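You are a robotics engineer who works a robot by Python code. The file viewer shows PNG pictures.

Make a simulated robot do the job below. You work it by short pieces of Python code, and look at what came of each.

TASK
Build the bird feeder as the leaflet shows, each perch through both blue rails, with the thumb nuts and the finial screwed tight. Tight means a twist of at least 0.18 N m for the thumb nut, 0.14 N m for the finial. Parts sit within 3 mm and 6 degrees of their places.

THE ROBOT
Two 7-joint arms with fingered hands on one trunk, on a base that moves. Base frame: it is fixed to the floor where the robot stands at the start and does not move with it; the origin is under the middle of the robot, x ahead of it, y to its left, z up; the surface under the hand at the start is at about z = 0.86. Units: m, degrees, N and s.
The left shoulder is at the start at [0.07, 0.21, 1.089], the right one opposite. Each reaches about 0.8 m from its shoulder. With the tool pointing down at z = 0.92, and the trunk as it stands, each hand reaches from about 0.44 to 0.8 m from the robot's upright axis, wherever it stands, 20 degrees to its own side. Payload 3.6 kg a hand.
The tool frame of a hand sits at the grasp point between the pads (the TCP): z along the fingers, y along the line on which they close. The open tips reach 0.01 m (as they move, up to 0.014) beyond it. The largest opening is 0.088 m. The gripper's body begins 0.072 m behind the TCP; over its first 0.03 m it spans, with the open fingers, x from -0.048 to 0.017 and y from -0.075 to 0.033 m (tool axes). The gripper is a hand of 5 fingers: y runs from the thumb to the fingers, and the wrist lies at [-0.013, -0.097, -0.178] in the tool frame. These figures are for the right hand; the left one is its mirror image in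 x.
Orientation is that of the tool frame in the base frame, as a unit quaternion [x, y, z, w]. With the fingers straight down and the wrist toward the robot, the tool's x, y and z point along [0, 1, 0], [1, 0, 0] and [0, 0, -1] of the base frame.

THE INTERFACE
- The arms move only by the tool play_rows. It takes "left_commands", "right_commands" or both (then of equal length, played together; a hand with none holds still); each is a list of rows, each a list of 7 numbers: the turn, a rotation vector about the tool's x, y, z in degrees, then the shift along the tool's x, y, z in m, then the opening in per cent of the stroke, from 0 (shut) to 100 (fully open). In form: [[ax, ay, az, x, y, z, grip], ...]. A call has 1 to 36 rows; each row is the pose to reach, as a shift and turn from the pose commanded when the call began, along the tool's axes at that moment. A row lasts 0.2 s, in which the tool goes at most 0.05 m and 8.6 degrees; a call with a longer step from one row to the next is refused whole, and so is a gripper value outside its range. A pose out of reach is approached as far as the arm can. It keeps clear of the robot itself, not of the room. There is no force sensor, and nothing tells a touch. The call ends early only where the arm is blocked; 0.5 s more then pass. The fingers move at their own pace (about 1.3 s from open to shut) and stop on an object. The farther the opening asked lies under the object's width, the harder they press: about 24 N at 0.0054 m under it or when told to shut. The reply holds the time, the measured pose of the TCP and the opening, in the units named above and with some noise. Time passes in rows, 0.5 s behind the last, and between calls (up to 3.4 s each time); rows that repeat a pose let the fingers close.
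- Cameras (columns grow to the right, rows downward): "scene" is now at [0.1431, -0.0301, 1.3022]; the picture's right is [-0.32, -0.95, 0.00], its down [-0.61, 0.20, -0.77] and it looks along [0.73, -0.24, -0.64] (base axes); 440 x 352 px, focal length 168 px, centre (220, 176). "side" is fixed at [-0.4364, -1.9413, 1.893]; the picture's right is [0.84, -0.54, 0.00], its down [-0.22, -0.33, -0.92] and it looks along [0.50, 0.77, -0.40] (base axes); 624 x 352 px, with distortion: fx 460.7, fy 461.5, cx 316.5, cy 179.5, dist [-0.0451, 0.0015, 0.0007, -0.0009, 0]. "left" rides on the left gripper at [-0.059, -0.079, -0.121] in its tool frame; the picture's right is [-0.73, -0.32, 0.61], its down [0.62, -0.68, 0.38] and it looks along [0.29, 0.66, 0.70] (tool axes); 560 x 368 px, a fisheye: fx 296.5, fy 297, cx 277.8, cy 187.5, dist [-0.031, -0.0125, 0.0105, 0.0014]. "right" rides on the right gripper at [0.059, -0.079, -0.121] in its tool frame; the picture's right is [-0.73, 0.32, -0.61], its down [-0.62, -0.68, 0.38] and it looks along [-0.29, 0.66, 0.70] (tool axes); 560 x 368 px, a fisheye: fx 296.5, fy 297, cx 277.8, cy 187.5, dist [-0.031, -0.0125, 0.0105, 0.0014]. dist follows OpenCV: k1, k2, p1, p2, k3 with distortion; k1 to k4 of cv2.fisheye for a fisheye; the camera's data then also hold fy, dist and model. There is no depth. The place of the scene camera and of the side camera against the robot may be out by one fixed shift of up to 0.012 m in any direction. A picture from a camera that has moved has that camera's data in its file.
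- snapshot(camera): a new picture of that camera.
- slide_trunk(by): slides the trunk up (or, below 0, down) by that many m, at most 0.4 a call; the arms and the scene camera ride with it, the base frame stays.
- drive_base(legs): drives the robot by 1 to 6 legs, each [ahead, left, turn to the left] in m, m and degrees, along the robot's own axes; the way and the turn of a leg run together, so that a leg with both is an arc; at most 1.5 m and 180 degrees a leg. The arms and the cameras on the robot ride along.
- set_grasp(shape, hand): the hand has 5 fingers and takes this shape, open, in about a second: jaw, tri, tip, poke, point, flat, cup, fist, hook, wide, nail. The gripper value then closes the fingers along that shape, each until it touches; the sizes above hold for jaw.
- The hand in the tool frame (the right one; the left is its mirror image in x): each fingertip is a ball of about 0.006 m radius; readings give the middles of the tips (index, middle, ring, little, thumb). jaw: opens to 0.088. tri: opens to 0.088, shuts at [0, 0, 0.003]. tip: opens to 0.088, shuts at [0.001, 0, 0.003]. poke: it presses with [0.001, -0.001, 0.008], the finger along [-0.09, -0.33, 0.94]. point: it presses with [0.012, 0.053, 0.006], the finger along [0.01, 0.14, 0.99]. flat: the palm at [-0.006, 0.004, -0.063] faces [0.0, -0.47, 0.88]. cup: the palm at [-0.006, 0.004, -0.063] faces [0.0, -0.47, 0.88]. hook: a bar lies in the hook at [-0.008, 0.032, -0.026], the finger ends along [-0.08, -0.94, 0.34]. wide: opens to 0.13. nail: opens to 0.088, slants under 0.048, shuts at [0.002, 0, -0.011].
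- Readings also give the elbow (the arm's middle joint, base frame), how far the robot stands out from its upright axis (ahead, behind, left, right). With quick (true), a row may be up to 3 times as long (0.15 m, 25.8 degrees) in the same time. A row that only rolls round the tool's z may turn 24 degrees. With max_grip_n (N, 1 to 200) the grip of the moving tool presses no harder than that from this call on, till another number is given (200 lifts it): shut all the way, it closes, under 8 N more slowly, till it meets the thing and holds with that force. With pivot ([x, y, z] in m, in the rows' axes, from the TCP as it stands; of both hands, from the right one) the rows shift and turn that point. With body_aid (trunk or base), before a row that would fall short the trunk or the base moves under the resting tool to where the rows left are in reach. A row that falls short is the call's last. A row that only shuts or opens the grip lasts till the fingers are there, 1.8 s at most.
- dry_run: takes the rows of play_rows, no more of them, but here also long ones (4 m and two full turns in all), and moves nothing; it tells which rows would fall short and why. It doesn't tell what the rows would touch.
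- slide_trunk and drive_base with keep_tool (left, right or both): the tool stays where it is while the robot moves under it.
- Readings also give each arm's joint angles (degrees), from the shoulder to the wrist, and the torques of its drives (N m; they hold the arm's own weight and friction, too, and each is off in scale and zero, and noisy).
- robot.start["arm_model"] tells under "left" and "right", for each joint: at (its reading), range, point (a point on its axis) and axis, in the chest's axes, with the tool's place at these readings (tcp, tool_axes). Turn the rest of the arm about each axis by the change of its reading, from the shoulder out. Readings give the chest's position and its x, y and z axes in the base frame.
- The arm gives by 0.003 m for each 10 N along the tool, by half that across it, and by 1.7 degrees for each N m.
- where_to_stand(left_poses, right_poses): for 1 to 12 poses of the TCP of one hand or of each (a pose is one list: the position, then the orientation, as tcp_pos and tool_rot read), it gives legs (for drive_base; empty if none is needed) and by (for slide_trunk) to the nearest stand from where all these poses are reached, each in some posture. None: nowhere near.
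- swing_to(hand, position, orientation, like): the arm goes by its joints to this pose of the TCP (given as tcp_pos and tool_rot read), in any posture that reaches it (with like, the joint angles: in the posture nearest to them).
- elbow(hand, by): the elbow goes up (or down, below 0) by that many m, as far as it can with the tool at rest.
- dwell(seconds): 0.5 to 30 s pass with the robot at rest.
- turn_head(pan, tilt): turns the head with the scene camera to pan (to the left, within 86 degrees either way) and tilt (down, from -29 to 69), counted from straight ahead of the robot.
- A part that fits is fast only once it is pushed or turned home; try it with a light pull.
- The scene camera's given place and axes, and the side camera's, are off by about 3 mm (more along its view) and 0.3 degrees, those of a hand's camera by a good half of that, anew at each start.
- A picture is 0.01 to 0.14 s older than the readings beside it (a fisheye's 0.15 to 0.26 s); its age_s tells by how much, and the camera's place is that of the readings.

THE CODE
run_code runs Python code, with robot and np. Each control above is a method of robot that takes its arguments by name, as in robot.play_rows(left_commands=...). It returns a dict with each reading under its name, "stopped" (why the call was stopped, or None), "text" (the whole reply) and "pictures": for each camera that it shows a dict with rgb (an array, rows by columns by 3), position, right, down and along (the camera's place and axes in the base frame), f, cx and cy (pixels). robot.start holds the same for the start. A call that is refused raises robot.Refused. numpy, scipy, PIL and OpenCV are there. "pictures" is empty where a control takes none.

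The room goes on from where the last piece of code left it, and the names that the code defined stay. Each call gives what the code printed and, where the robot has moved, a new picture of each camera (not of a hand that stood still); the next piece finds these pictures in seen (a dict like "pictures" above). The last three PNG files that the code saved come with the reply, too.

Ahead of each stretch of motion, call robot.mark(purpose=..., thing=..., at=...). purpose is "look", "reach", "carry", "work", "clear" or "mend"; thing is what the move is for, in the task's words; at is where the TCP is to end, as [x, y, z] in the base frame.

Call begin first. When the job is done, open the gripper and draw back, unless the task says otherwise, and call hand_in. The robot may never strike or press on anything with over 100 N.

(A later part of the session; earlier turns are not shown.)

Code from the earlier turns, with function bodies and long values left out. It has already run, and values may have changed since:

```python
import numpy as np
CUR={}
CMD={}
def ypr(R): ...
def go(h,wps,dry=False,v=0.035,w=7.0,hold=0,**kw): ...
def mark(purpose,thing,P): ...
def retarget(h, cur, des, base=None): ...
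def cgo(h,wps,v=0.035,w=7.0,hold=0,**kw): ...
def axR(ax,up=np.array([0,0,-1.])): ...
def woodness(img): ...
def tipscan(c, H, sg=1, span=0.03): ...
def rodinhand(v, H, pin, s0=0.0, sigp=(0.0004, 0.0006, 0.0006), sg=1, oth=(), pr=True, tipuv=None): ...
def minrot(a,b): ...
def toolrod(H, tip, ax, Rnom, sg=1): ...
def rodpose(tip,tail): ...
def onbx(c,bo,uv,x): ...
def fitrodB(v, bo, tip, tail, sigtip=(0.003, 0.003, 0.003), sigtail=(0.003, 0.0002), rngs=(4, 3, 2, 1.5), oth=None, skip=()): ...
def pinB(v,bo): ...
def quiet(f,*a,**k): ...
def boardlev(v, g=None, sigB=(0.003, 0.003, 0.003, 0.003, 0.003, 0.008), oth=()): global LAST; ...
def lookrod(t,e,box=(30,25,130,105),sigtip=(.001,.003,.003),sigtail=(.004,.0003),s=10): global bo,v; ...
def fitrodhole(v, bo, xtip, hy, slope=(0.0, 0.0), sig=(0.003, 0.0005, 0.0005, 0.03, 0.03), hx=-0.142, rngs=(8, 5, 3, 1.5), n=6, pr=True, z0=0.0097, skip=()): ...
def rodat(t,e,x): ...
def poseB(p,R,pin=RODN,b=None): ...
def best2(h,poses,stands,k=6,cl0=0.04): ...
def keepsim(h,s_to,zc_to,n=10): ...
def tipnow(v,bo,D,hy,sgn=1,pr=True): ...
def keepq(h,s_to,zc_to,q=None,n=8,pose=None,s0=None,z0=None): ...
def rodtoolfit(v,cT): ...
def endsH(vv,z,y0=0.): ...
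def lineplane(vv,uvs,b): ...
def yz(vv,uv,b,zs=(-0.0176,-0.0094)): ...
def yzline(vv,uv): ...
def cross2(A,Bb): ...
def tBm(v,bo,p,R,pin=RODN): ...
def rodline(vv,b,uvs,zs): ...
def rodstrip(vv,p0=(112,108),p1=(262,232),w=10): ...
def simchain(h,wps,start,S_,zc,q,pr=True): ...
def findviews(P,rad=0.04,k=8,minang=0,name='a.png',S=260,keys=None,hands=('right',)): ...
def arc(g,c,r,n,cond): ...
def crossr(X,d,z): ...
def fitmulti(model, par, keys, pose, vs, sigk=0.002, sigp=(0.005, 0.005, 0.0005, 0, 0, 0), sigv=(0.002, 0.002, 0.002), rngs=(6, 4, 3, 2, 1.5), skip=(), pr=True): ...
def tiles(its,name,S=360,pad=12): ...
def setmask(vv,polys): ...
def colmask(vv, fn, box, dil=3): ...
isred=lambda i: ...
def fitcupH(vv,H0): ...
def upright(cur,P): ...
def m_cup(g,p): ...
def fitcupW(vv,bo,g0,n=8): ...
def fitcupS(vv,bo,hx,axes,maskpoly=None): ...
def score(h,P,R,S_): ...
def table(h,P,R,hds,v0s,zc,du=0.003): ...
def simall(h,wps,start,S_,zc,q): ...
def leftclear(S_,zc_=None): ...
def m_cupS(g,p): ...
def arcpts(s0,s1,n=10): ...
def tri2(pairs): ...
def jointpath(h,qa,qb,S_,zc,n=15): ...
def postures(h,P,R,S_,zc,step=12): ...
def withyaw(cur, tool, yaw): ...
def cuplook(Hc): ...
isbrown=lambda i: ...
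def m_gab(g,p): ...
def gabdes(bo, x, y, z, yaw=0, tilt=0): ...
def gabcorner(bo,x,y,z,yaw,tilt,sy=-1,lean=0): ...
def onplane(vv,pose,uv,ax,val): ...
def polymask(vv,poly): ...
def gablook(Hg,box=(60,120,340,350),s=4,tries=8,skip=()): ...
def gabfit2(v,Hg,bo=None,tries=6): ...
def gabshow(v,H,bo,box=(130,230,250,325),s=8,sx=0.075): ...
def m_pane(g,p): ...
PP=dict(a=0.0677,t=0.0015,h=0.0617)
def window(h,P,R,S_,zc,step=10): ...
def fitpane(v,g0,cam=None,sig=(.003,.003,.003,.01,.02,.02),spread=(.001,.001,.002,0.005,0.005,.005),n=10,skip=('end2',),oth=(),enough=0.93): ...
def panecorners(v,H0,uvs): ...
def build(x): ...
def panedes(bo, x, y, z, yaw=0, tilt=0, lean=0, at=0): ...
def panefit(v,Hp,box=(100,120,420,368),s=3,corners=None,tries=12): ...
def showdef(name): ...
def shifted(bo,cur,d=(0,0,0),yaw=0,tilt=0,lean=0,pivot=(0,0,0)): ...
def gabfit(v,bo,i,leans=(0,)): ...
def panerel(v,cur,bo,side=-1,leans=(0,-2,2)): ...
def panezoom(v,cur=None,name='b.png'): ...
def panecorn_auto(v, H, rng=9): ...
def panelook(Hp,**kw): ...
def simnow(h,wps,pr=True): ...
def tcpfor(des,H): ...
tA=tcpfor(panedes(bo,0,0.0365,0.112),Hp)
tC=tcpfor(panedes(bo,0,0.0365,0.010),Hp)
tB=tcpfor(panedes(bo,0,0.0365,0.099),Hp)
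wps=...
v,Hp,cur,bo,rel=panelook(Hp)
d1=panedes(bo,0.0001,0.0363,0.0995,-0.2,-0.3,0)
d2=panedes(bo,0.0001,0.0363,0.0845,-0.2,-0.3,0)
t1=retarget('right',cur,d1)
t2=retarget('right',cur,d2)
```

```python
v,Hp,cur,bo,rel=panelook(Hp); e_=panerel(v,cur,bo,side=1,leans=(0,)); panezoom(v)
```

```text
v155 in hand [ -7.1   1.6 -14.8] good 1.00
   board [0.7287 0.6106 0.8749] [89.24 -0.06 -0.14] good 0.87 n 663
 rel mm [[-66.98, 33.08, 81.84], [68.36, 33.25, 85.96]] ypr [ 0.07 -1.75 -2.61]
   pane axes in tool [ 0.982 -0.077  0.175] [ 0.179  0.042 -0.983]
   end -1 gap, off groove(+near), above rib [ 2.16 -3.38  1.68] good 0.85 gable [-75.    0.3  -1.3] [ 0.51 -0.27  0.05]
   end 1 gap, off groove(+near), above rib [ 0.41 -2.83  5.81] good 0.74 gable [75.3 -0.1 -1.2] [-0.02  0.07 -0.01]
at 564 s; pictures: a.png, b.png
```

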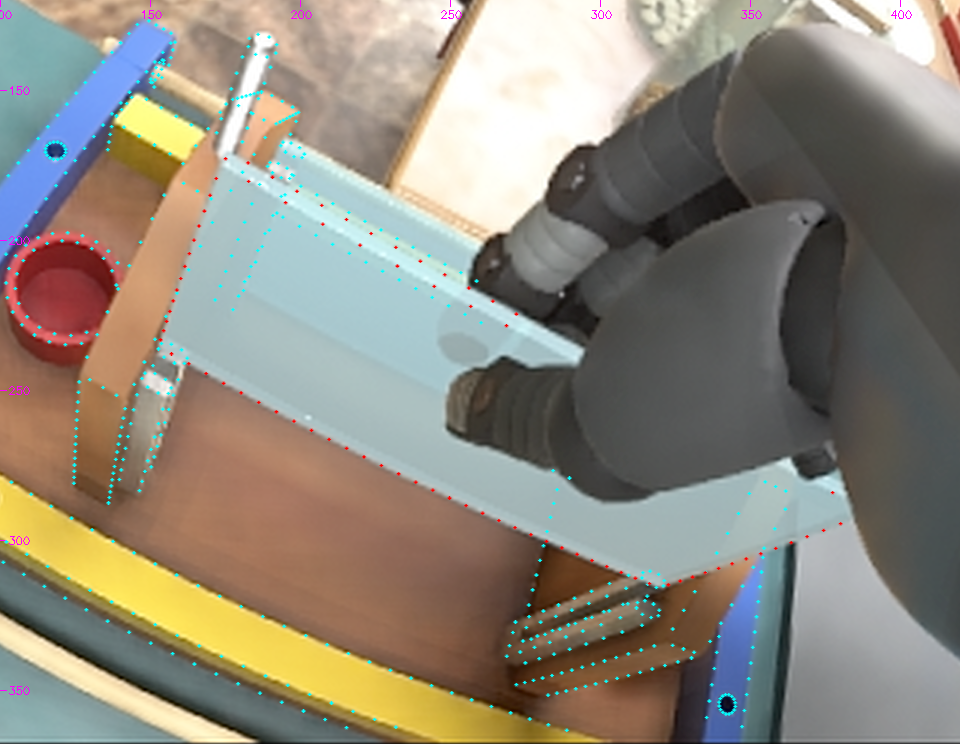

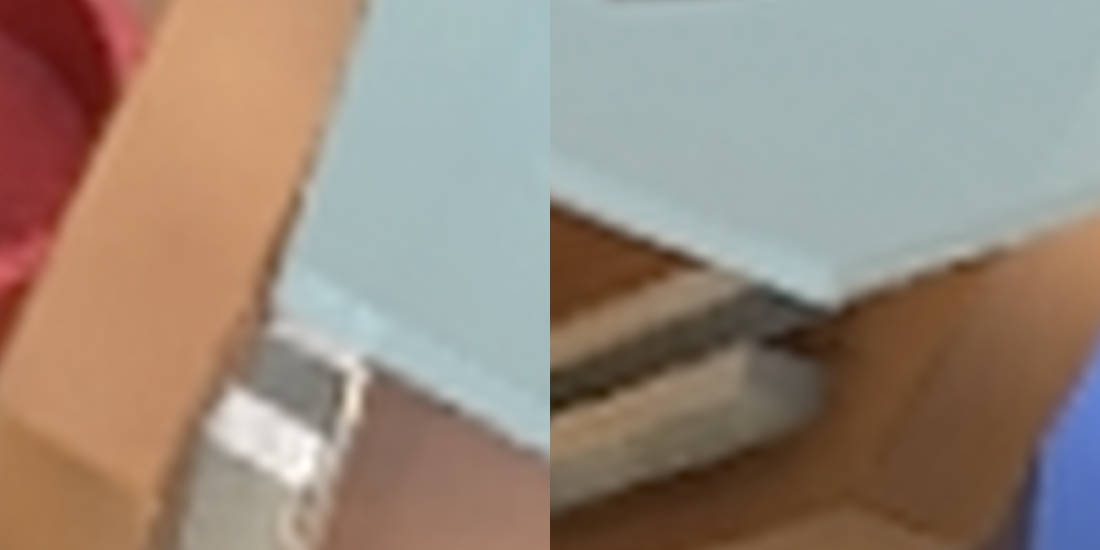

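```python
d1=panedes(bo,0.0001,0.0362,0.0840,-0.1,-0.6,-0.3); d2=panedes(bo,0.0001,0.0362,0.0826,-0.1,-0.6,-0.3)
t1=retarget('right',cur,d1); t2=retarget('right',cur,d2)
print(CMD['right'][0],t2[0],ypr(t2[1]))
r=cgo('right',[(t1[0],t1[1],0,0.001),(t2[0],t2[1],0,0.0007)],w=0.8,hold=4)
print(CUR['right_fingertips'])
```

```text
[0.69137987 0.62052258 1.01808269] [0.6907714  0.62112842 1.01730316] [-5.55557752  2.62566301 10.73923613]
right P [0.6902 0.6193 1.0177] ypr [-5.57  2.71 10.9 ] err mm [-0.5 -1.8  0.4] open 0.0 
   q [86.6, 52.6, -104.1, 83.9, 46.6, -70.9, 111.1] tq [13.96, 0.22, 5.33, -0.33, -0.53, 0.07, 0.12] elbow [0.54  0.306 1.272] clear {'leaf': 0.052}
   stand [ 0.027  0.315 56.6  ] chest z 1.2907 t 566.3
[[0.0071, 0.0042, 0.0027], [-0.0083, 0.0045, 0.0036], [-0.0207, -0.0027, -0.0545], [-0.031, -0.005, -0.0594], [-0.0015, -0.0066, 0.0025]]
at 566 s; pictures: scene, side
```

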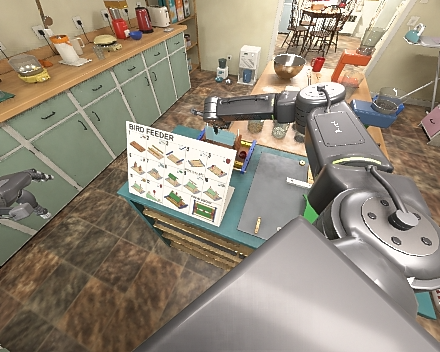

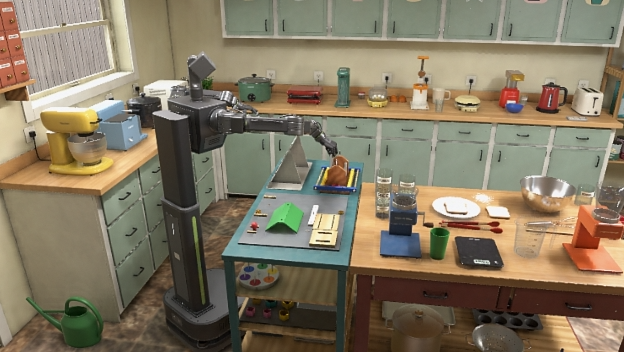

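```python
v,Hp,cur,bo,rel=panelook(Hp); e_=panerel(v,cur,bo,side=1,leans=(0,)); panezoom(v)
```

```text
v156 in hand [ -7.    1.5 -14.8] good 0.97
   board [0.7286 0.6109 0.8759] [89.34 -0.03 -0.1 ] good 0.88 n 683
 rel mm [[-66.71, 37.6, 81.9], [68.68, 37.07, 83.32]] ypr [-0.22 -0.6  -0.14]
   pane axes in tool [ 0.981 -0.076  0.176] [ 0.18   0.04  -0.983]
   end -1 gap, off groove(+near), above rib [2.55 1.34 1.72] good 0.78 gable [-75.4   0.2  -1.3] [ 0.31 -0.17  0.05]
   end 1 gap, off groove(+near), above rib [0.06 1.08 3.11] good 0.76 gable [75.2 -0.1 -1.2] [-0.02  0.06  0.03]
at 566 s; pictures: a.png, b.png
```

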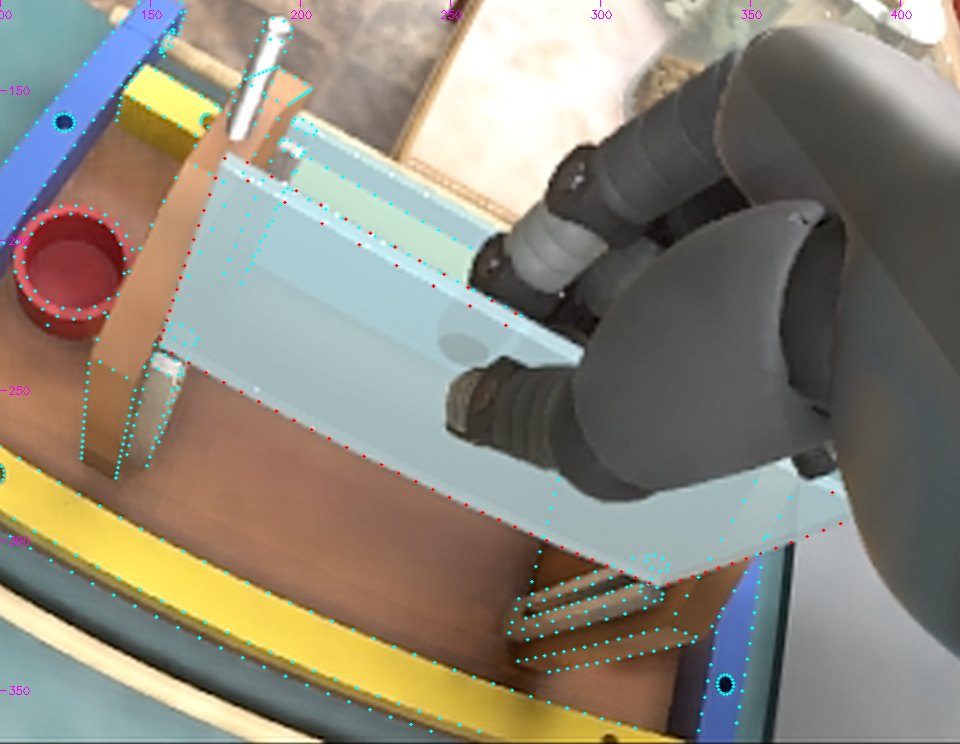

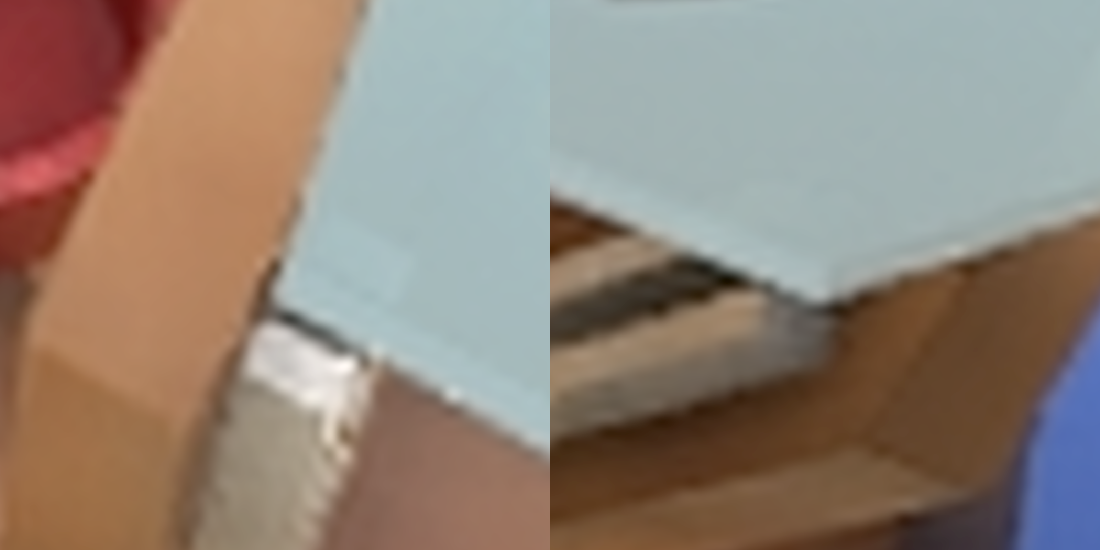

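```python
d2=shifted(bo,cur,(-0.0011,-0.0010,-0.0007),0.05,0,0,(0,0,-PP['h']))
t2=retarget('right',cur,d2)
r=go('right',[(t2[0],t2[1],0,0.0008)],hold=4)
```

```text
right P [0.692  0.6195 1.0177] ypr [-5.57  2.71 10.9 ] err mm [ 0.3 -0.5  1.1] open 0.0002 
   q [86.6, 52.8, -104.1, 83.7, 46.6, -70.7, 110.9] tq [14.27, 0.12, 5.46, -0.29, -0.5, 0.05, 0.15] elbow [0.545 0.305 1.272] clear {'leaf': 0.054}
   stand [ 0.027  0.315 56.6  ] chest z 1.2907 t 568.2
at 568 s; pictures: scene, side
```

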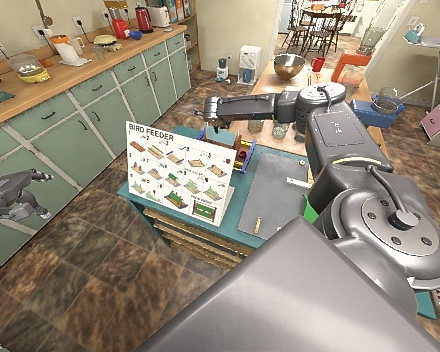

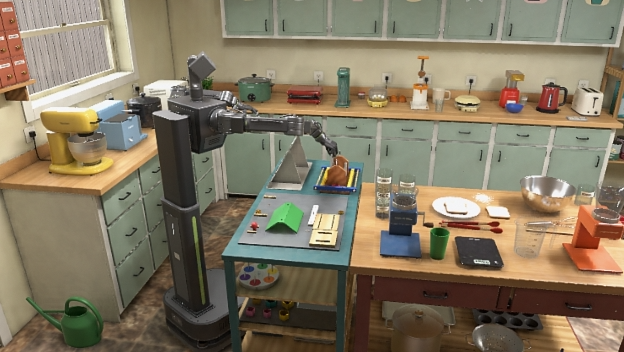

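```python
v,Hp,cur,bo,rel=panelook(Hp); e_=panerel(v,cur,bo,side=1,leans=(0,)); panezoom(v)
```

```text
v157 in hand [ -6.9   1.8 -15. ] good 1.00
   board [0.7301 0.6116 0.876 ] [89.18 -0.04 -0.18] good 0.87 n 681
 rel mm [[-67.49, 36.97, 81.84], [67.9, 35.71, 83.37]] ypr [-0.54 -0.65  0.23]
   pane axes in tool [ 0.982 -0.071  0.175] [ 0.179  0.048 -0.983]
   end -1 gap, off groove(+near), above rib [1.65 0.37 1.78] good 0.76 gable [-75.1   0.4  -1.4] [ 0.28 -0.34 -0.02]
   end 1 gap, off groove(+near), above rib [ 0.97 -0.37  3.27] good 0.78 gable [75.3 -0.1 -1.3] [-0.05  0.07 -0.02]
at 568 s; pictures: a.png, b.png
```

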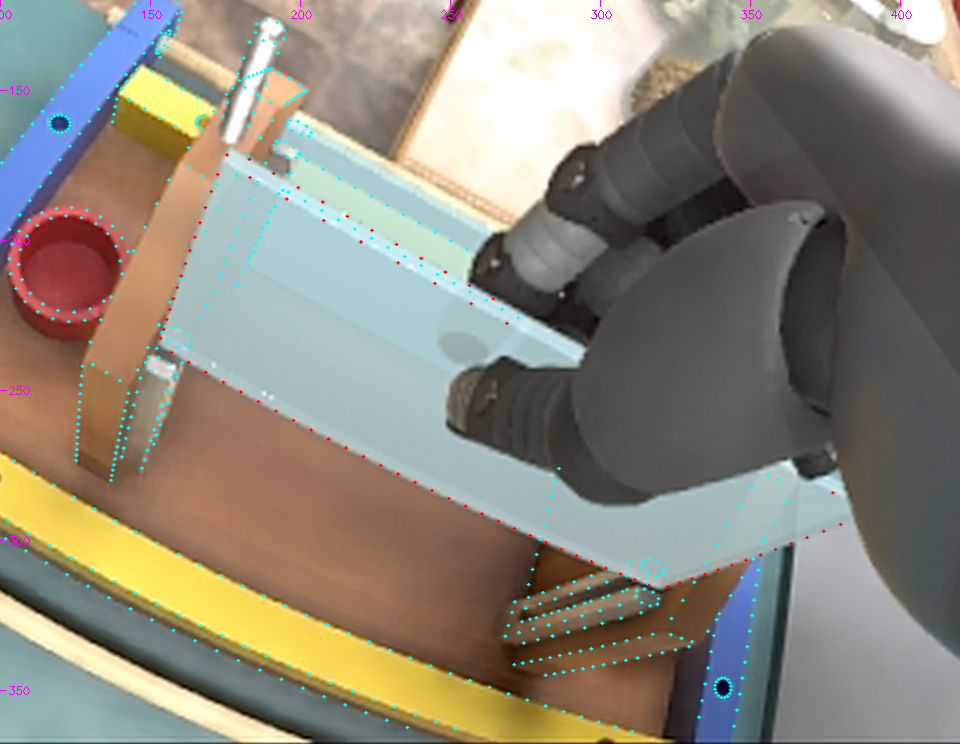

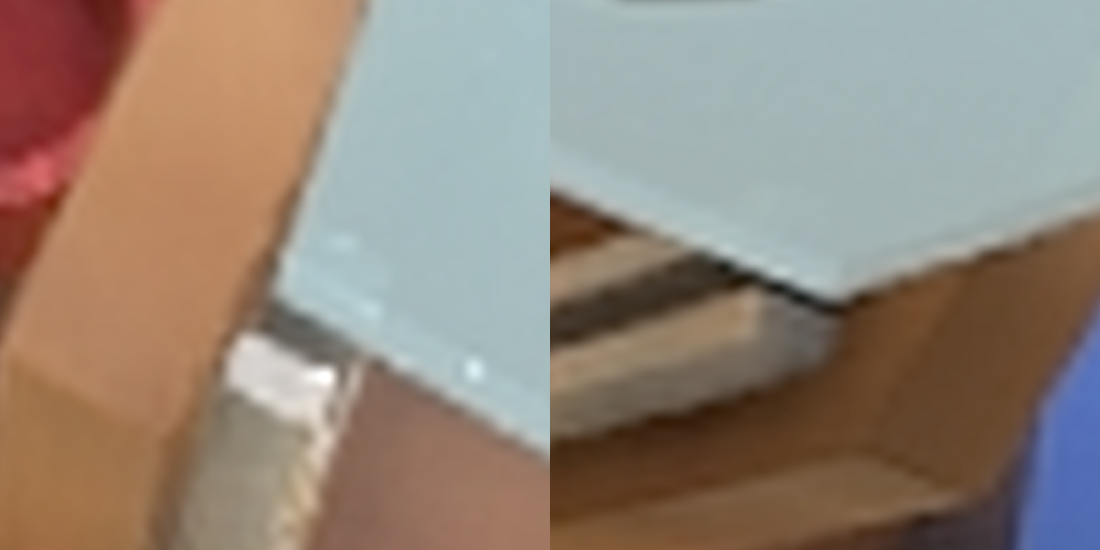

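```python
d1=shifted(bo,cur,(-0.0001,0.0001,-0.001),0.3,0,0,(0,0,-PP['h'])); d2=shifted(bo,cur,(-0.0001,0.0001,-0.0048),0.3,0,0,(0,0,-PP['h']))
t1=retarget('right',cur,d1); t2=retarget('right',cur,d2)
r=go('right',[(t1[0],t1[1],0,0.001),(t2[0],t2[1],0,0.0014)],hold=3)
```

```text
right P [0.6916 0.6193 1.0148] ypr [-5.52  2.61 10.95] err mm [-0.  -0.6  3. ] open 0.0006 
   q [86.1, 52.6, -104.0, 83.3, 46.3, -70.3, 111.0] tq [11.89, -0.2, 3.97, -0.17, -0.25, 0.07, 0.11] elbow [0.541 0.305 1.27 ] clear {'leaf': 0.052}
   stand [ 0.027  0.315 56.6  ] chest z 1.2916 t 570.1
at 570 s; pictures: scene, side
```

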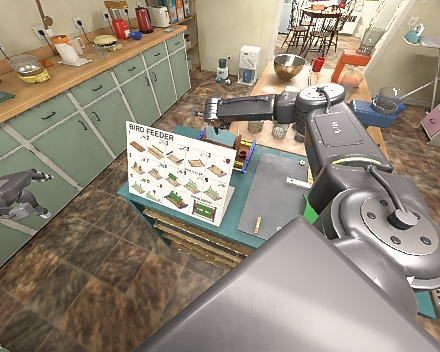

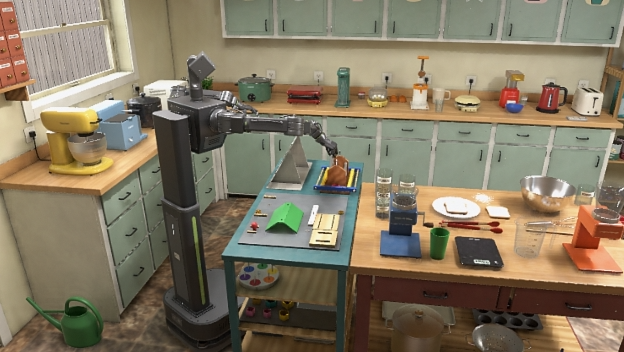

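```python
v,Hp,cur,bo,rel=panelook(Hp); e_=panerel(v,cur,bo,side=1,leans=(0,-2,2)); panezoom(v)
```

```text
v158 in hand [ -7.3   1.7 -15.7] good 1.00
   board [0.7294 0.6086 0.8766] [89.21 -0.07 -0.15] good 0.86 n 673
 rel mm [[-69.01, 40.2, 79.95], [66.26, 34.42, 80.83]] ypr [-2.45 -0.37  1.47]
   pane axes in tool [ 0.982 -0.038  0.183] [ 0.186  0.068 -0.98 ]
   end -1 gap, off groove(+near), above rib [ 0.24  3.97 -0.25] good 0.73 gable [-75.2   0.2  -1.3] [ 0.26 -0.34  0.06]
   end 1 gap, off groove(+near), above rib [ 2.65 -1.61  0.67] good 0.78 gable [75.3  0.  -1.3] [-0.13  0.12  0.08]
at 570 s; pictures: a.png, b.png
```

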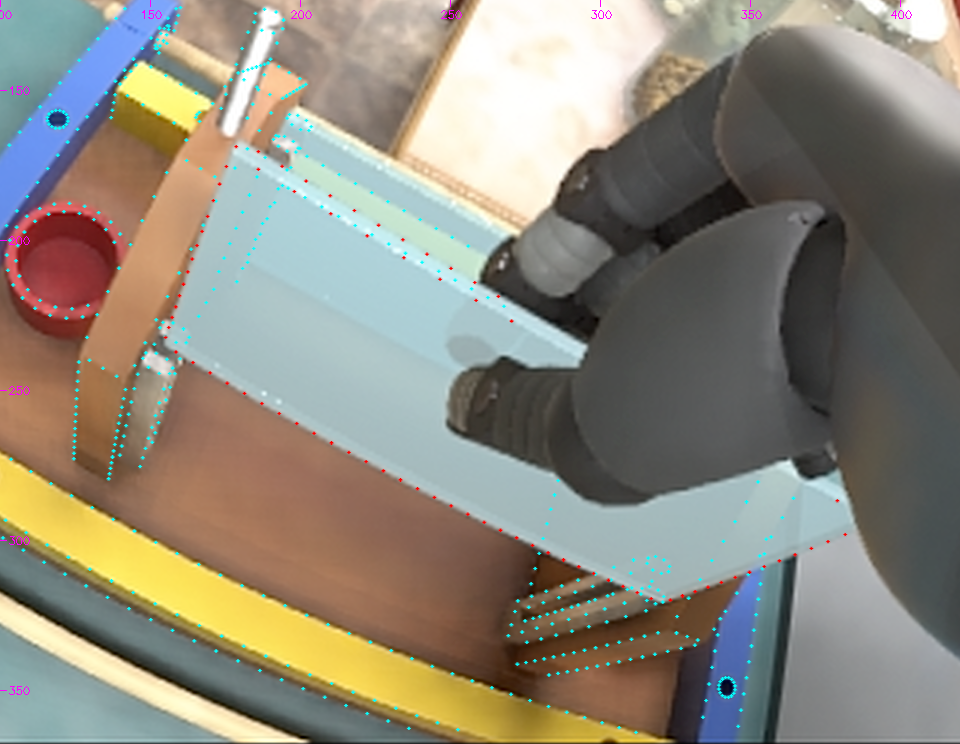

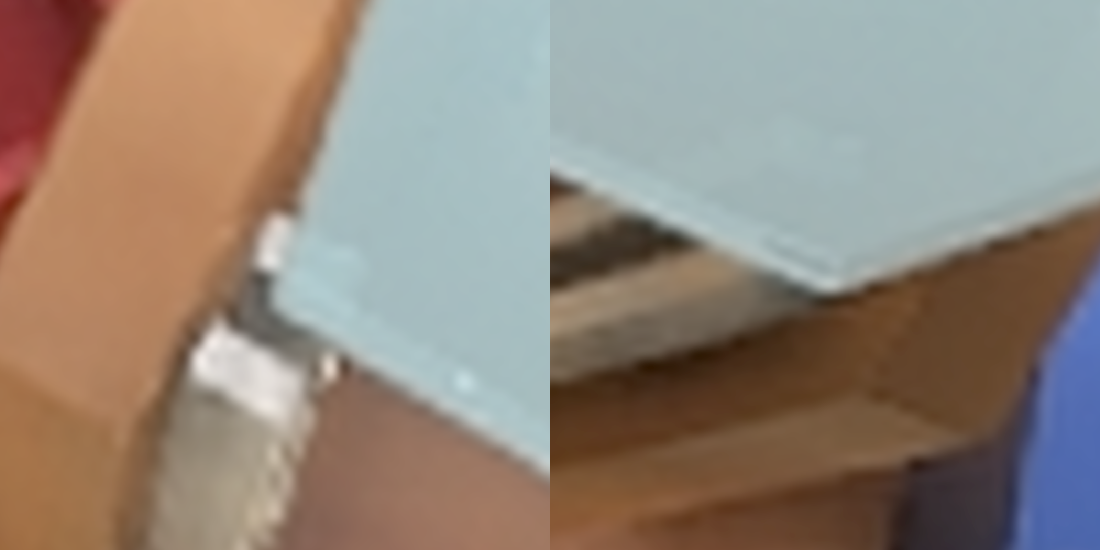

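```python
print(CUR['right_fingertips'])
P0,R0_=CMD['right']
mark('mend','second pane',P0+[0,0,0.004])
d2=shifted(bo,cur,(0.0005,-0.0005,0.0040),1.1,0,0,(0,0,-PP['h']))
t2=retarget('right',cur,d2)
r=go('right',[(P0+[0,0,0.0035],R0_,0,0.002),(t2[0],t2[1],0,0.0014)],w=0.6,hold=4)
print(CUR['right_fingertips'])
```

```text
[[0.0062, 0.005, 0.0025], [-0.0083, 0.0045, 0.0036], [-0.0207, -0.0027, -0.0545], [-0.031, -0.005, -0.0594], [-0.0015, -0.0066, 0.0025]]
right P [0.6921 0.6192 1.015 ] ypr [-4.31  2.47 10.89] err mm [ 0.2 -1.2 -0.8] open 0.001 
   q [86.3, 53.0, -103.9, 83.8, 46.4, -69.9, 109.9] tq [14.05, 0.21, 5.43, -0.13, -0.52, 0.05, 0.12] elbow [0.539 0.302 1.271] clear {'leaf': 0.054}
   stand [ 0.027  0.315 56.6  ] chest z 1.2918 t 571.8
[[0.0062, 0.005, 0.0025], [-0.0083, 0.0045, 0.0036], [-0.0207, -0.0027, -0.0545], [-0.031, -0.005, -0.0594], [-0.0011, -0.0054, 0.0024]]
at 572 s; pictures: scene, side
```

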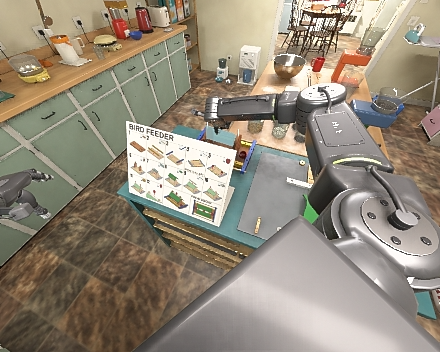

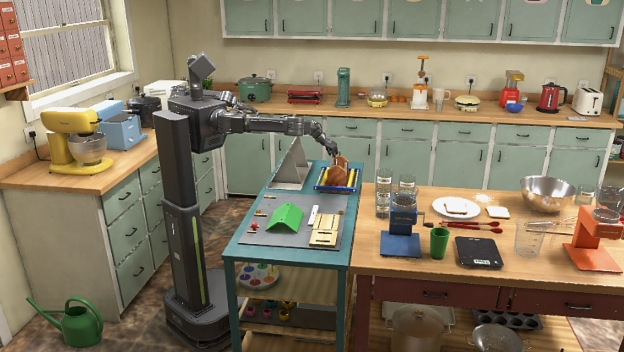

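```python
v,Hp,cur,bo,rel=panelook(Hp); e_=panerel(v,cur,bo,side=1,leans=(0,)); panezoom(v)
```

```text
v159 in hand [ -7.7   1.5 -15.3] good 0.97
   board [0.7296 0.6115 0.8754] [89.18 -0.08 -0.16] good 0.86 n 671
 rel mm [[-67.67, 38.69, 80.34], [67.65, 34.7, 82.37]] ypr [-1.69 -0.86  0.5 ]
   pane axes in tool [ 0.984 -0.031  0.173] [ 0.174  0.051 -0.983]
   end -1 gap, off groove(+near), above rib [1.55 2.32 0.14] good 0.76 gable [-75.    0.4  -1.3] [ 0.29 -0.44  0.12]
   end 1 gap, off groove(+near), above rib [ 1.12 -1.26  2.24] good 0.79 gable [75.2 -0.  -1.3] [-0.07  0.09  0.08]
at 572 s; pictures: a.png, b.png
```

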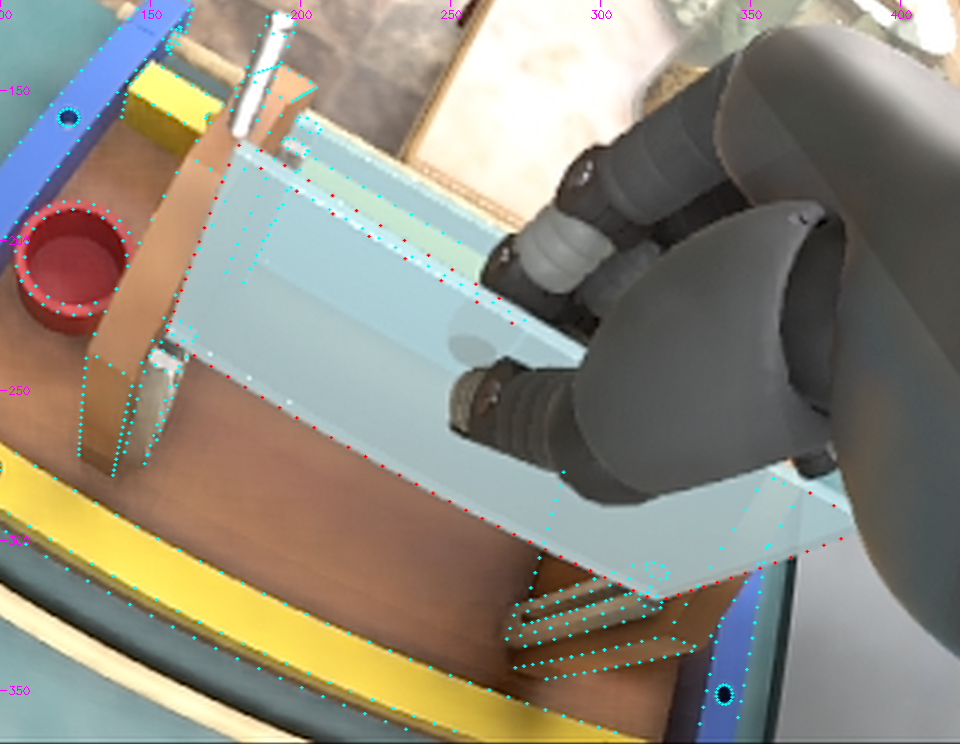

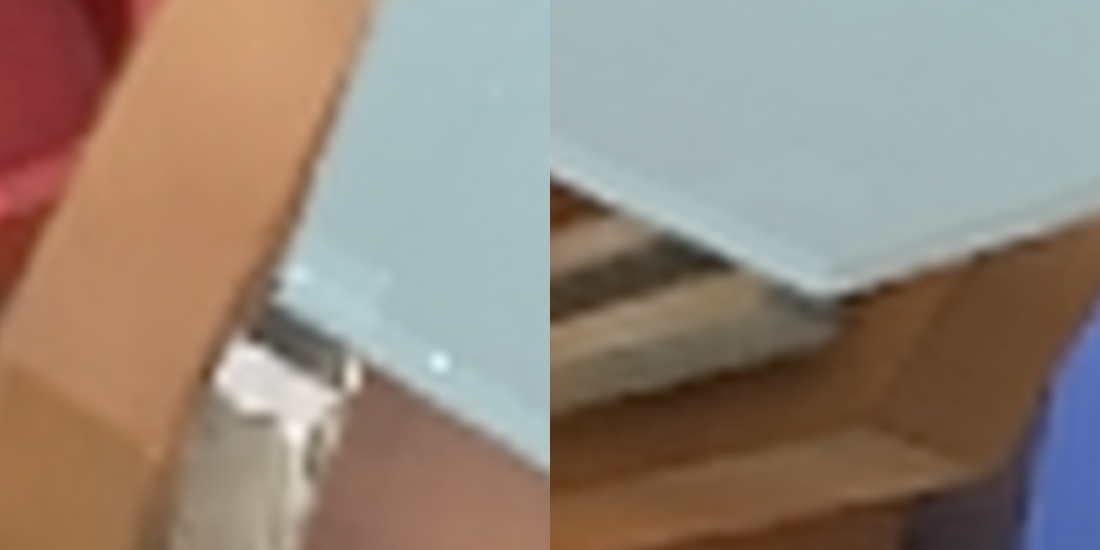

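```python
d2=shifted(bo,cur,(0.0,-0.0005,0.0010),1.5,0.2,0,(0,0,-PP['h']))
t2=retarget('right',cur,d2)
r=go('right',[(t2[0],t2[1],0,0.001)],w=0.6,hold=4)
print(CUR['right_fingertips'])
```

```text
right P [0.6941 0.6214 1.0173] ypr [-2.66  2.48 10.8 ] err mm [2.  0.8 0.5] open 0.0002 
   q [86.4, 53.4, -103.8, 83.8, 46.5, -68.7, 108.2] tq [14.01, 0.09, 5.49, -0.41, -0.47, 0.0, 0.19] elbow [0.544 0.3   1.269] clear {'leaf': 0.057}
   stand [ 0.027  0.315 56.6  ] chest z 1.2918 t 573.7
[[0.0083, 0.0044, 0.0027], [-0.0083, 0.0045, 0.0036], [-0.0207, -0.0027, -0.0545], [-0.031, -0.005, -0.0594], [-0.001, -0.006, 0.0026]]
at 574 s; pictures: scene, side
```

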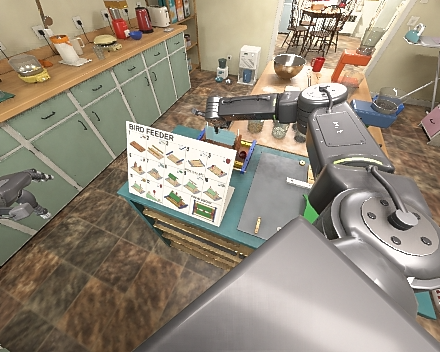

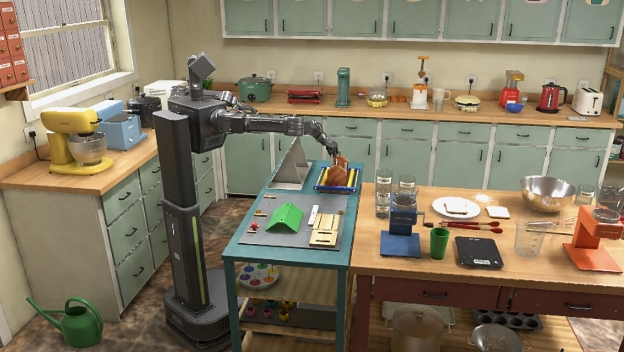

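```python
v,Hp,cur,bo,rel=panelook(Hp); e_=panerel(v,cur,bo,side=1,leans=(0,)); panezoom(v)
```

```text
v160 in hand [ -7.3   1.8 -15.1] good 0.99
   board [0.7287 0.611  0.8765] [89.34 -0.06 -0.12] good 0.85 n 668
 rel mm [[-66.59, 31.47, 81.46], [68.7, 36.66, 83.28]] ypr [ 2.2  -0.77  0.23]
   pane axes in tool [ 0.983 -0.07   0.171] [ 0.174  0.046 -0.984]
   end -1 gap, off groove(+near), above rib [ 2.47 -4.89  1.24] good 0.87 gable [-75.1   0.3  -1.3] [ 0.17 -0.3   0.09]
   end 1 gap, off groove(+near), above rib [0.12 0.72 3.1 ] good 0.73 gable [75.3 -0.1 -1.2] [-0.03  0.06  0.04]
at 574 s; pictures: a.png, b.png
```

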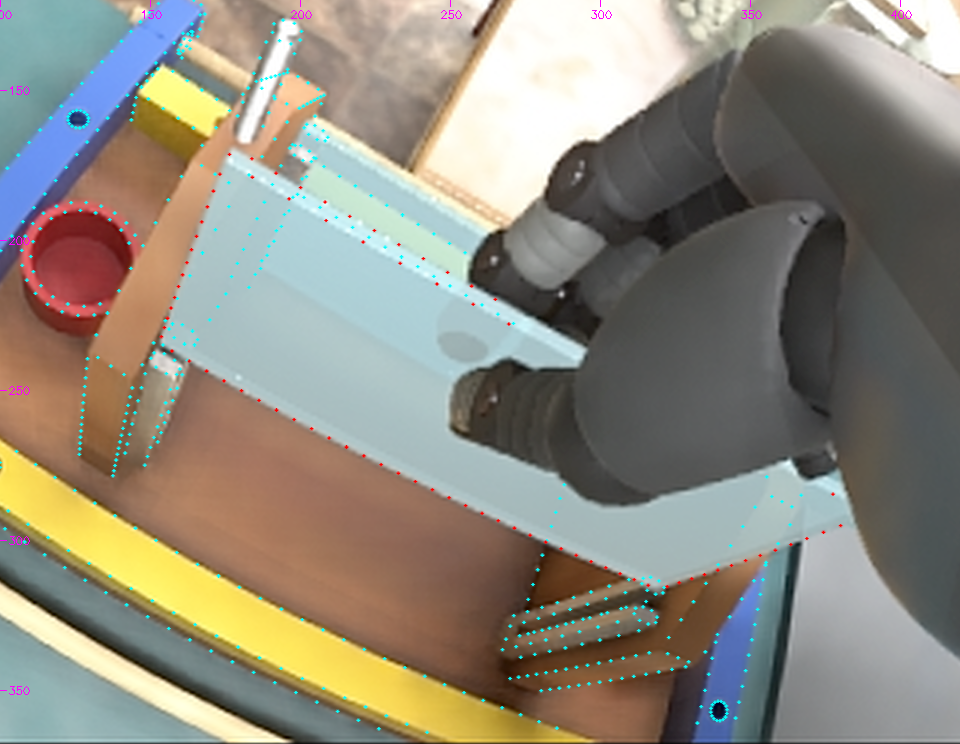

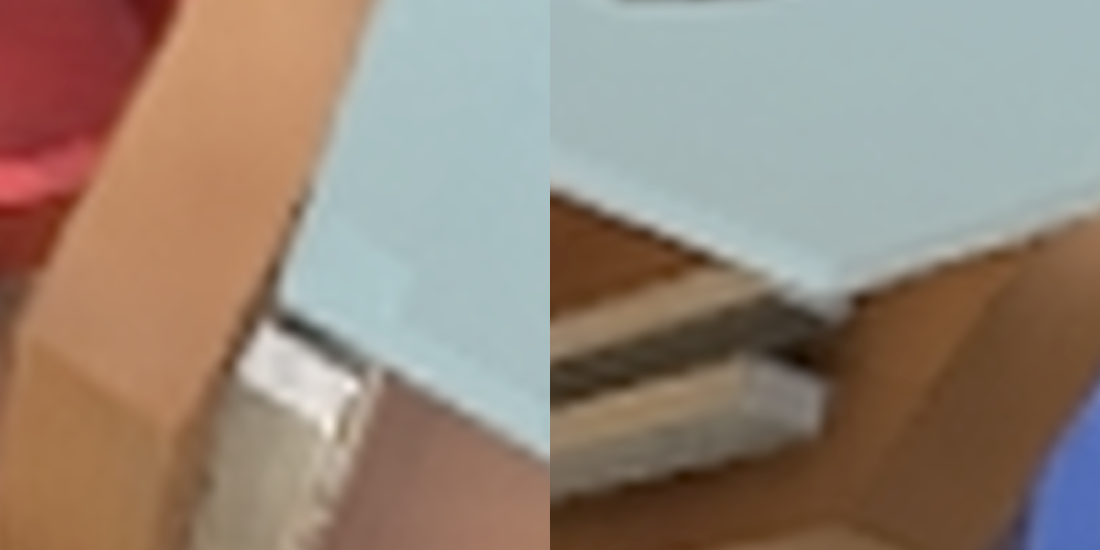

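```python
d2=shifted(bo,cur,(-0.0009,0.0046,0.0),-2.2,-0.5,0,(-PP['a'],0,-PP['h']))
t2=retarget('right',cur,d2); print(t2[0],ypr(t2[1]))
r=go('right',[(t2[0],t2[1],0,0.001)],w=0.7,hold=4)
print(CUR['right_fingertips'])
```

```text
[0.69046241 0.61931094 1.01743683] [-4.81876611  2.62155119 11.03596976]
right P [0.6918 0.6168 1.0185] ypr [-4.67  2.41 11.16] err mm [ 1.3 -2.5  1.1] open 0.0003 
   q [86.2, 53.7, -103.4, 84.7, 46.3, -70.2, 110.3] tq [13.8, 0.38, 5.91, -0.15, -0.52, 0.04, 0.1] elbow [0.543 0.3   1.273] clear {'leaf': 0.055}
   stand [ 0.027  0.315 56.6  ] chest z 1.2918 t 575.8
[[0.0083, 0.0044, 0.0027], [-0.0083, 0.0045, 0.0036], [-0.0207, -0.0027, -0.0545], [-0.031, -0.005, -0.0594], [-0.001, -0.006, 0.0026]]
at 576 s; pictures: scene, right, side
```

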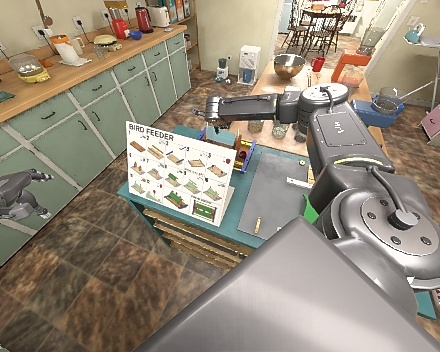

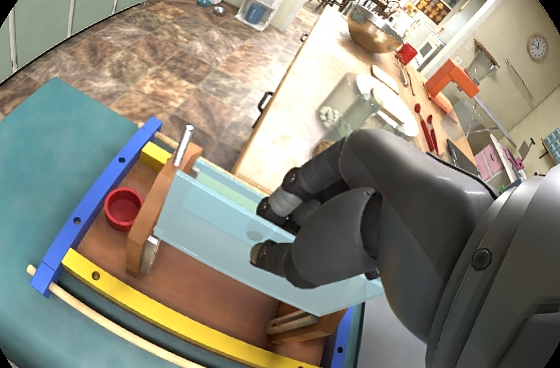

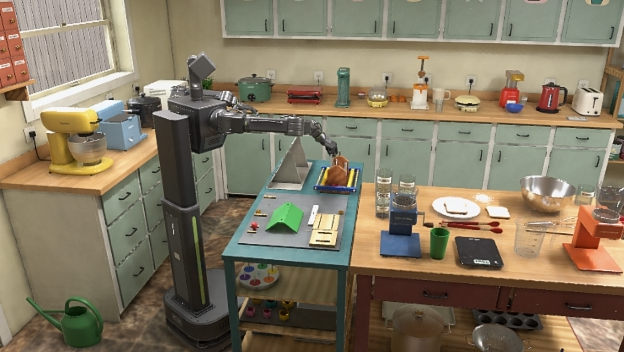

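```python
v,Hp,cur,bo,rel=panelook(Hp); e_=panerel(v,cur,bo,side=1,leans=(0,)); panezoom(v)
```

```text
v161 in hand [ -7.3   1.5 -15.5] good 0.99
   board [0.7287 0.6111 0.8757] [89.35 -0.12 -0.13] good 0.85 n 677
 rel mm [[-68.67, 36.94, 81.74], [66.67, 37.53, 85.52]] ypr [ 0.25 -1.6   0.26]
   pane axes in tool [ 0.984 -0.07   0.164] [ 0.168  0.045 -0.985]
   end -1 gap, off groove(+near), above rib [0.47 0.57 1.56] good 0.75 gable [-75.3   0.3  -1.3] [ 0.23 -0.22  0.03]
   end 1 gap, off groove(+near), above rib [2.18 1.46 5.6 ] good 0.79 gable [75.6 -0.1 -1.4] [ 0.   -0.06 -0.03]
at 576 s; pictures: a.png, b.png
```

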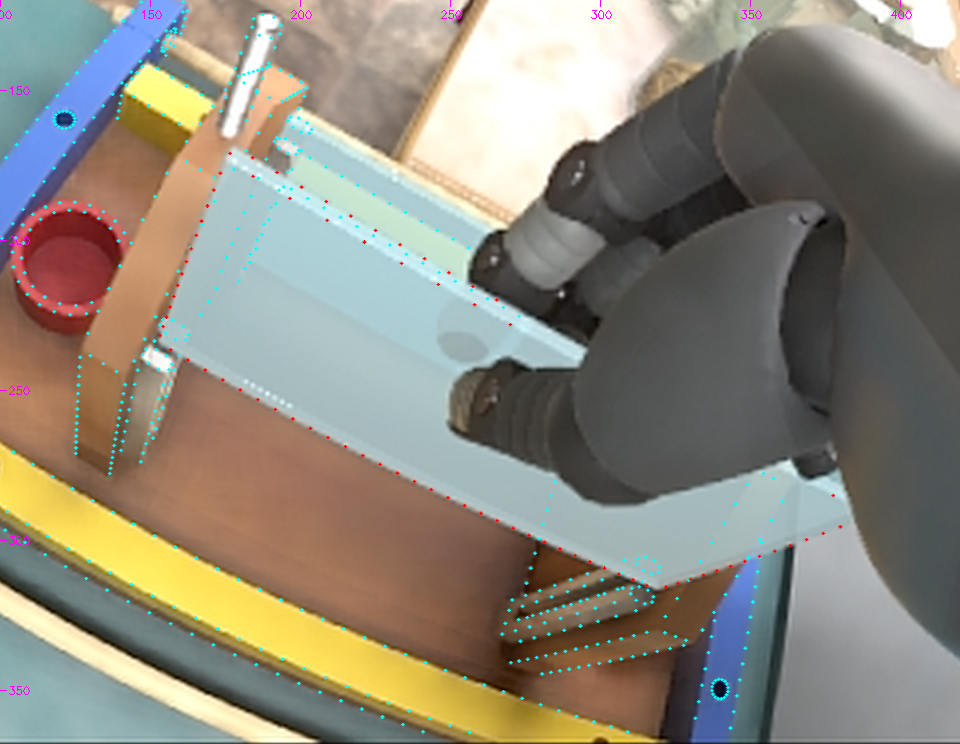

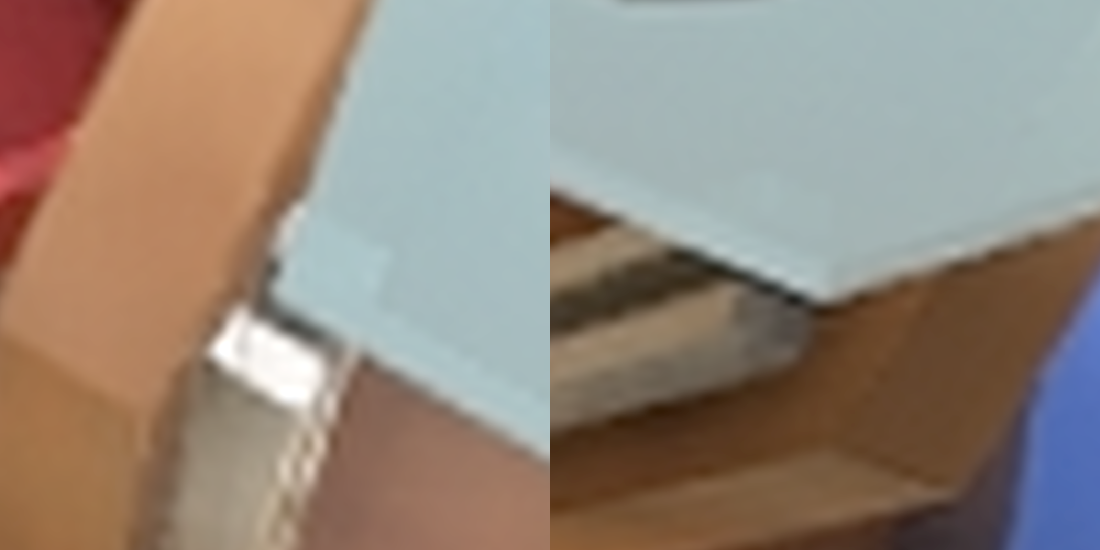

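```python
pv=(-PP['a'],0,-PP['h'])
d1=shifted(bo,cur,(0.0006,-0.0008,-0.0004),-0.15,0,0,pv); d2=shifted(bo,cur,(0.0006,-0.0009,-0.0036),-0.15,0,0,pv)
t1=retarget('right',cur,d1); t2=retarget('right',cur,d2)
mark('carry','second pane',tC[0])
r=go('right',[(t1[0],t1[1],0,0.0006),(t2[0],t2[1],0,0.0011)],hold=4)
print(CUR['right_fingertips'])
```

```text
right P [0.6926 0.6188 1.014 ] ypr [-5.07  2.78 11.25] err mm [ 1.  -1.1  0.2] open 0.0022 
   q [85.7, 53.2, -103.4, 84.1, 45.7, -70.1, 110.9] tq [13.98, 0.9, 5.28, -0.47, -0.51, 0.02, 0.12] elbow [0.542 0.301 1.27 ] clear {'leaf': 0.052}
   stand [ 0.027  0.315 56.6  ] chest z 1.2918 t 578.3
[[0.0059, 0.0051, 0.0018], [-0.0068, 0.0057, 0.0024], [-0.0207, -0.0027, -0.0545], [-0.031, -0.005, -0.0594], [-0.0003, -0.0054, 0.0024]]
at 578 s; pictures: scene, right, side
```

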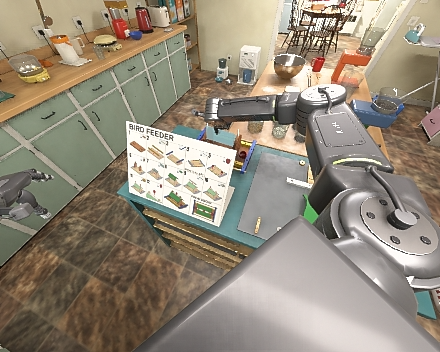

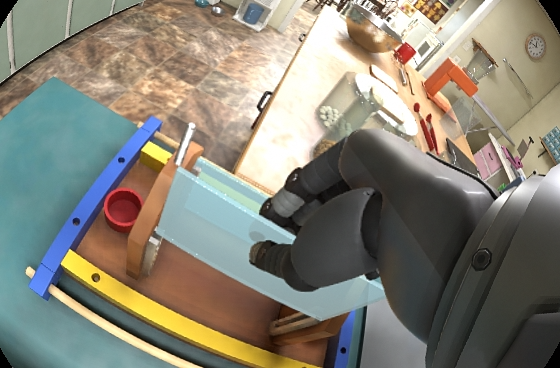

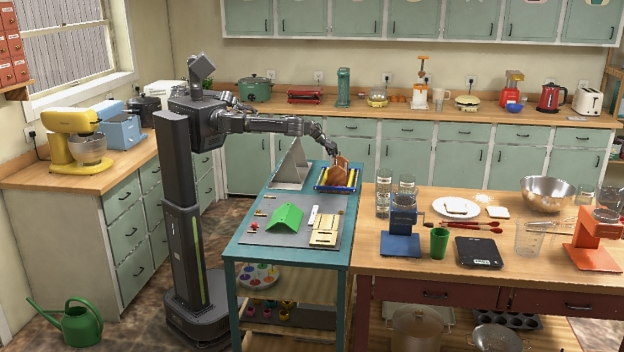

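```python
v,Hp,cur,bo,rel=panelook(Hp); e_=panerel(v,cur,bo,side=1,leans=(0,-2)); panezoom(v)
```

```text
v162 in hand [ -6.6   1.3 -15.9] good 0.97
   board [0.7292 0.6099 0.876 ] [89.26 -0.08 -0.14] good 0.85 n 672
 rel mm [[-68.55, 40.03, 80.43], [66.7, 33.62, 80.93]] ypr [-2.71 -0.21  0.41]
   pane axes in tool [ 0.981 -0.025  0.191] [ 0.192  0.051 -0.98 ]
   end -1 gap, off groove(+near), above rib [0.67 3.6  0.37] good 0.78 gable [-75.1   0.3  -1.4] [ 0.36 -0.34 -0.02]
   end 1 gap, off groove(+near), above rib [ 2.07 -2.41  0.76] good 0.73 gable [75.3 -0.  -1.3] [0.09 0.07 0.06]
at 578 s; pictures: a.png, b.png
```

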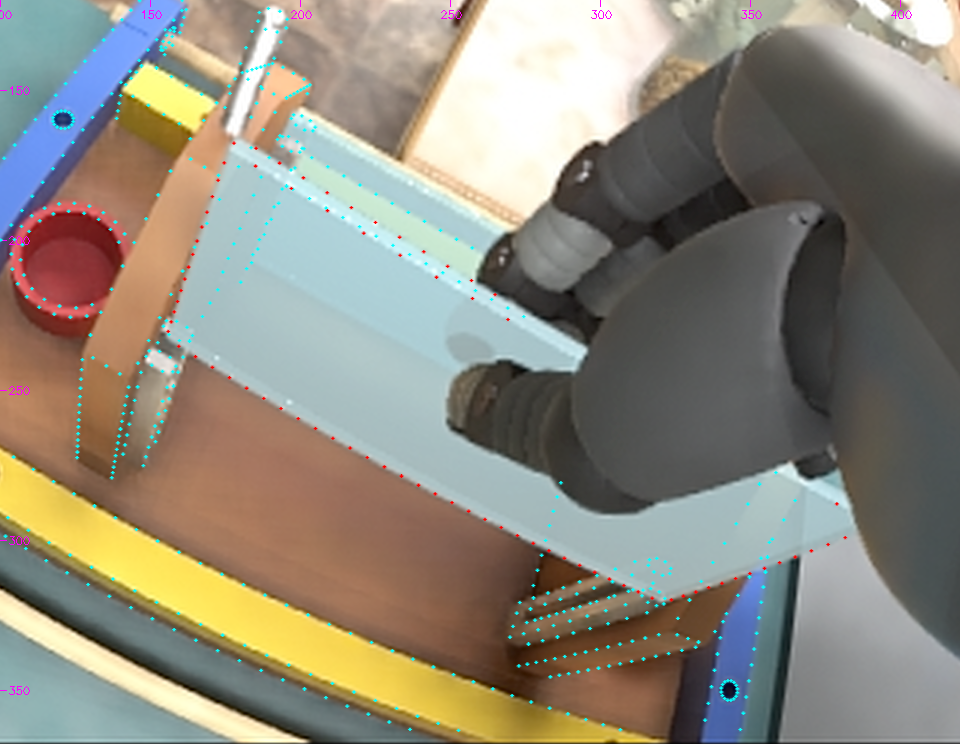

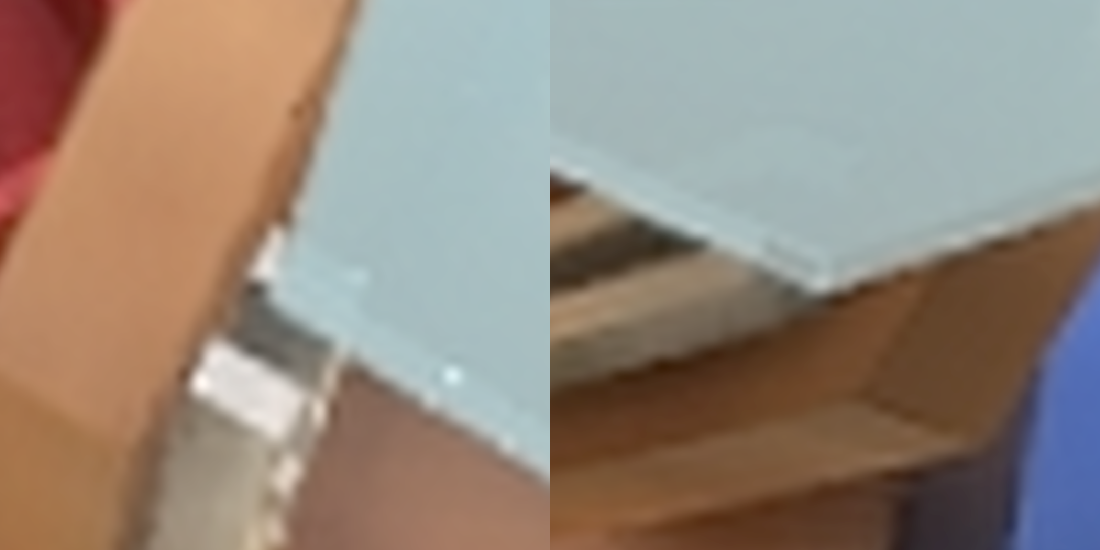

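```python
pv=(0,0,-PP['h'])
d1=shifted(bo,cur,(0.0005,-0.0005,-0.0008),2.7,0,0,pv)
t1=retarget('right',cur,d1)
mark('mend','second pane',t1[0])
r=go('right',[(t1[0],t1[1],0,0.0006)],w=0.45,hold=4)
print(CUR['right_fingertips'])
```

```text
right P [0.6926 0.6175 1.014 ] ypr [-2.16  2.55 11.15] err mm [ 1.  -2.8  1. ] open 0.0025 
   q [85.5, 53.9, -103.3, 84.4, 45.5, -68.0, 108.5] tq [11.21, 0.22, 4.34, -0.33, -0.11, 0.03, 0.1] elbow [0.544 0.299 1.266] clear {'leaf': 0.052}
   stand [ 0.027  0.315 56.6  ] chest z 1.2908 t 580.8
[[0.0064, 0.0053, 0.003], [-0.0071, 0.0051, 0.0017], [-0.0207, -0.0027, -0.0545], [-0.031, -0.005, -0.0594], [-0.0003, -0.0054, 0.0024]]
at 581 s; pictures: scene, side
```

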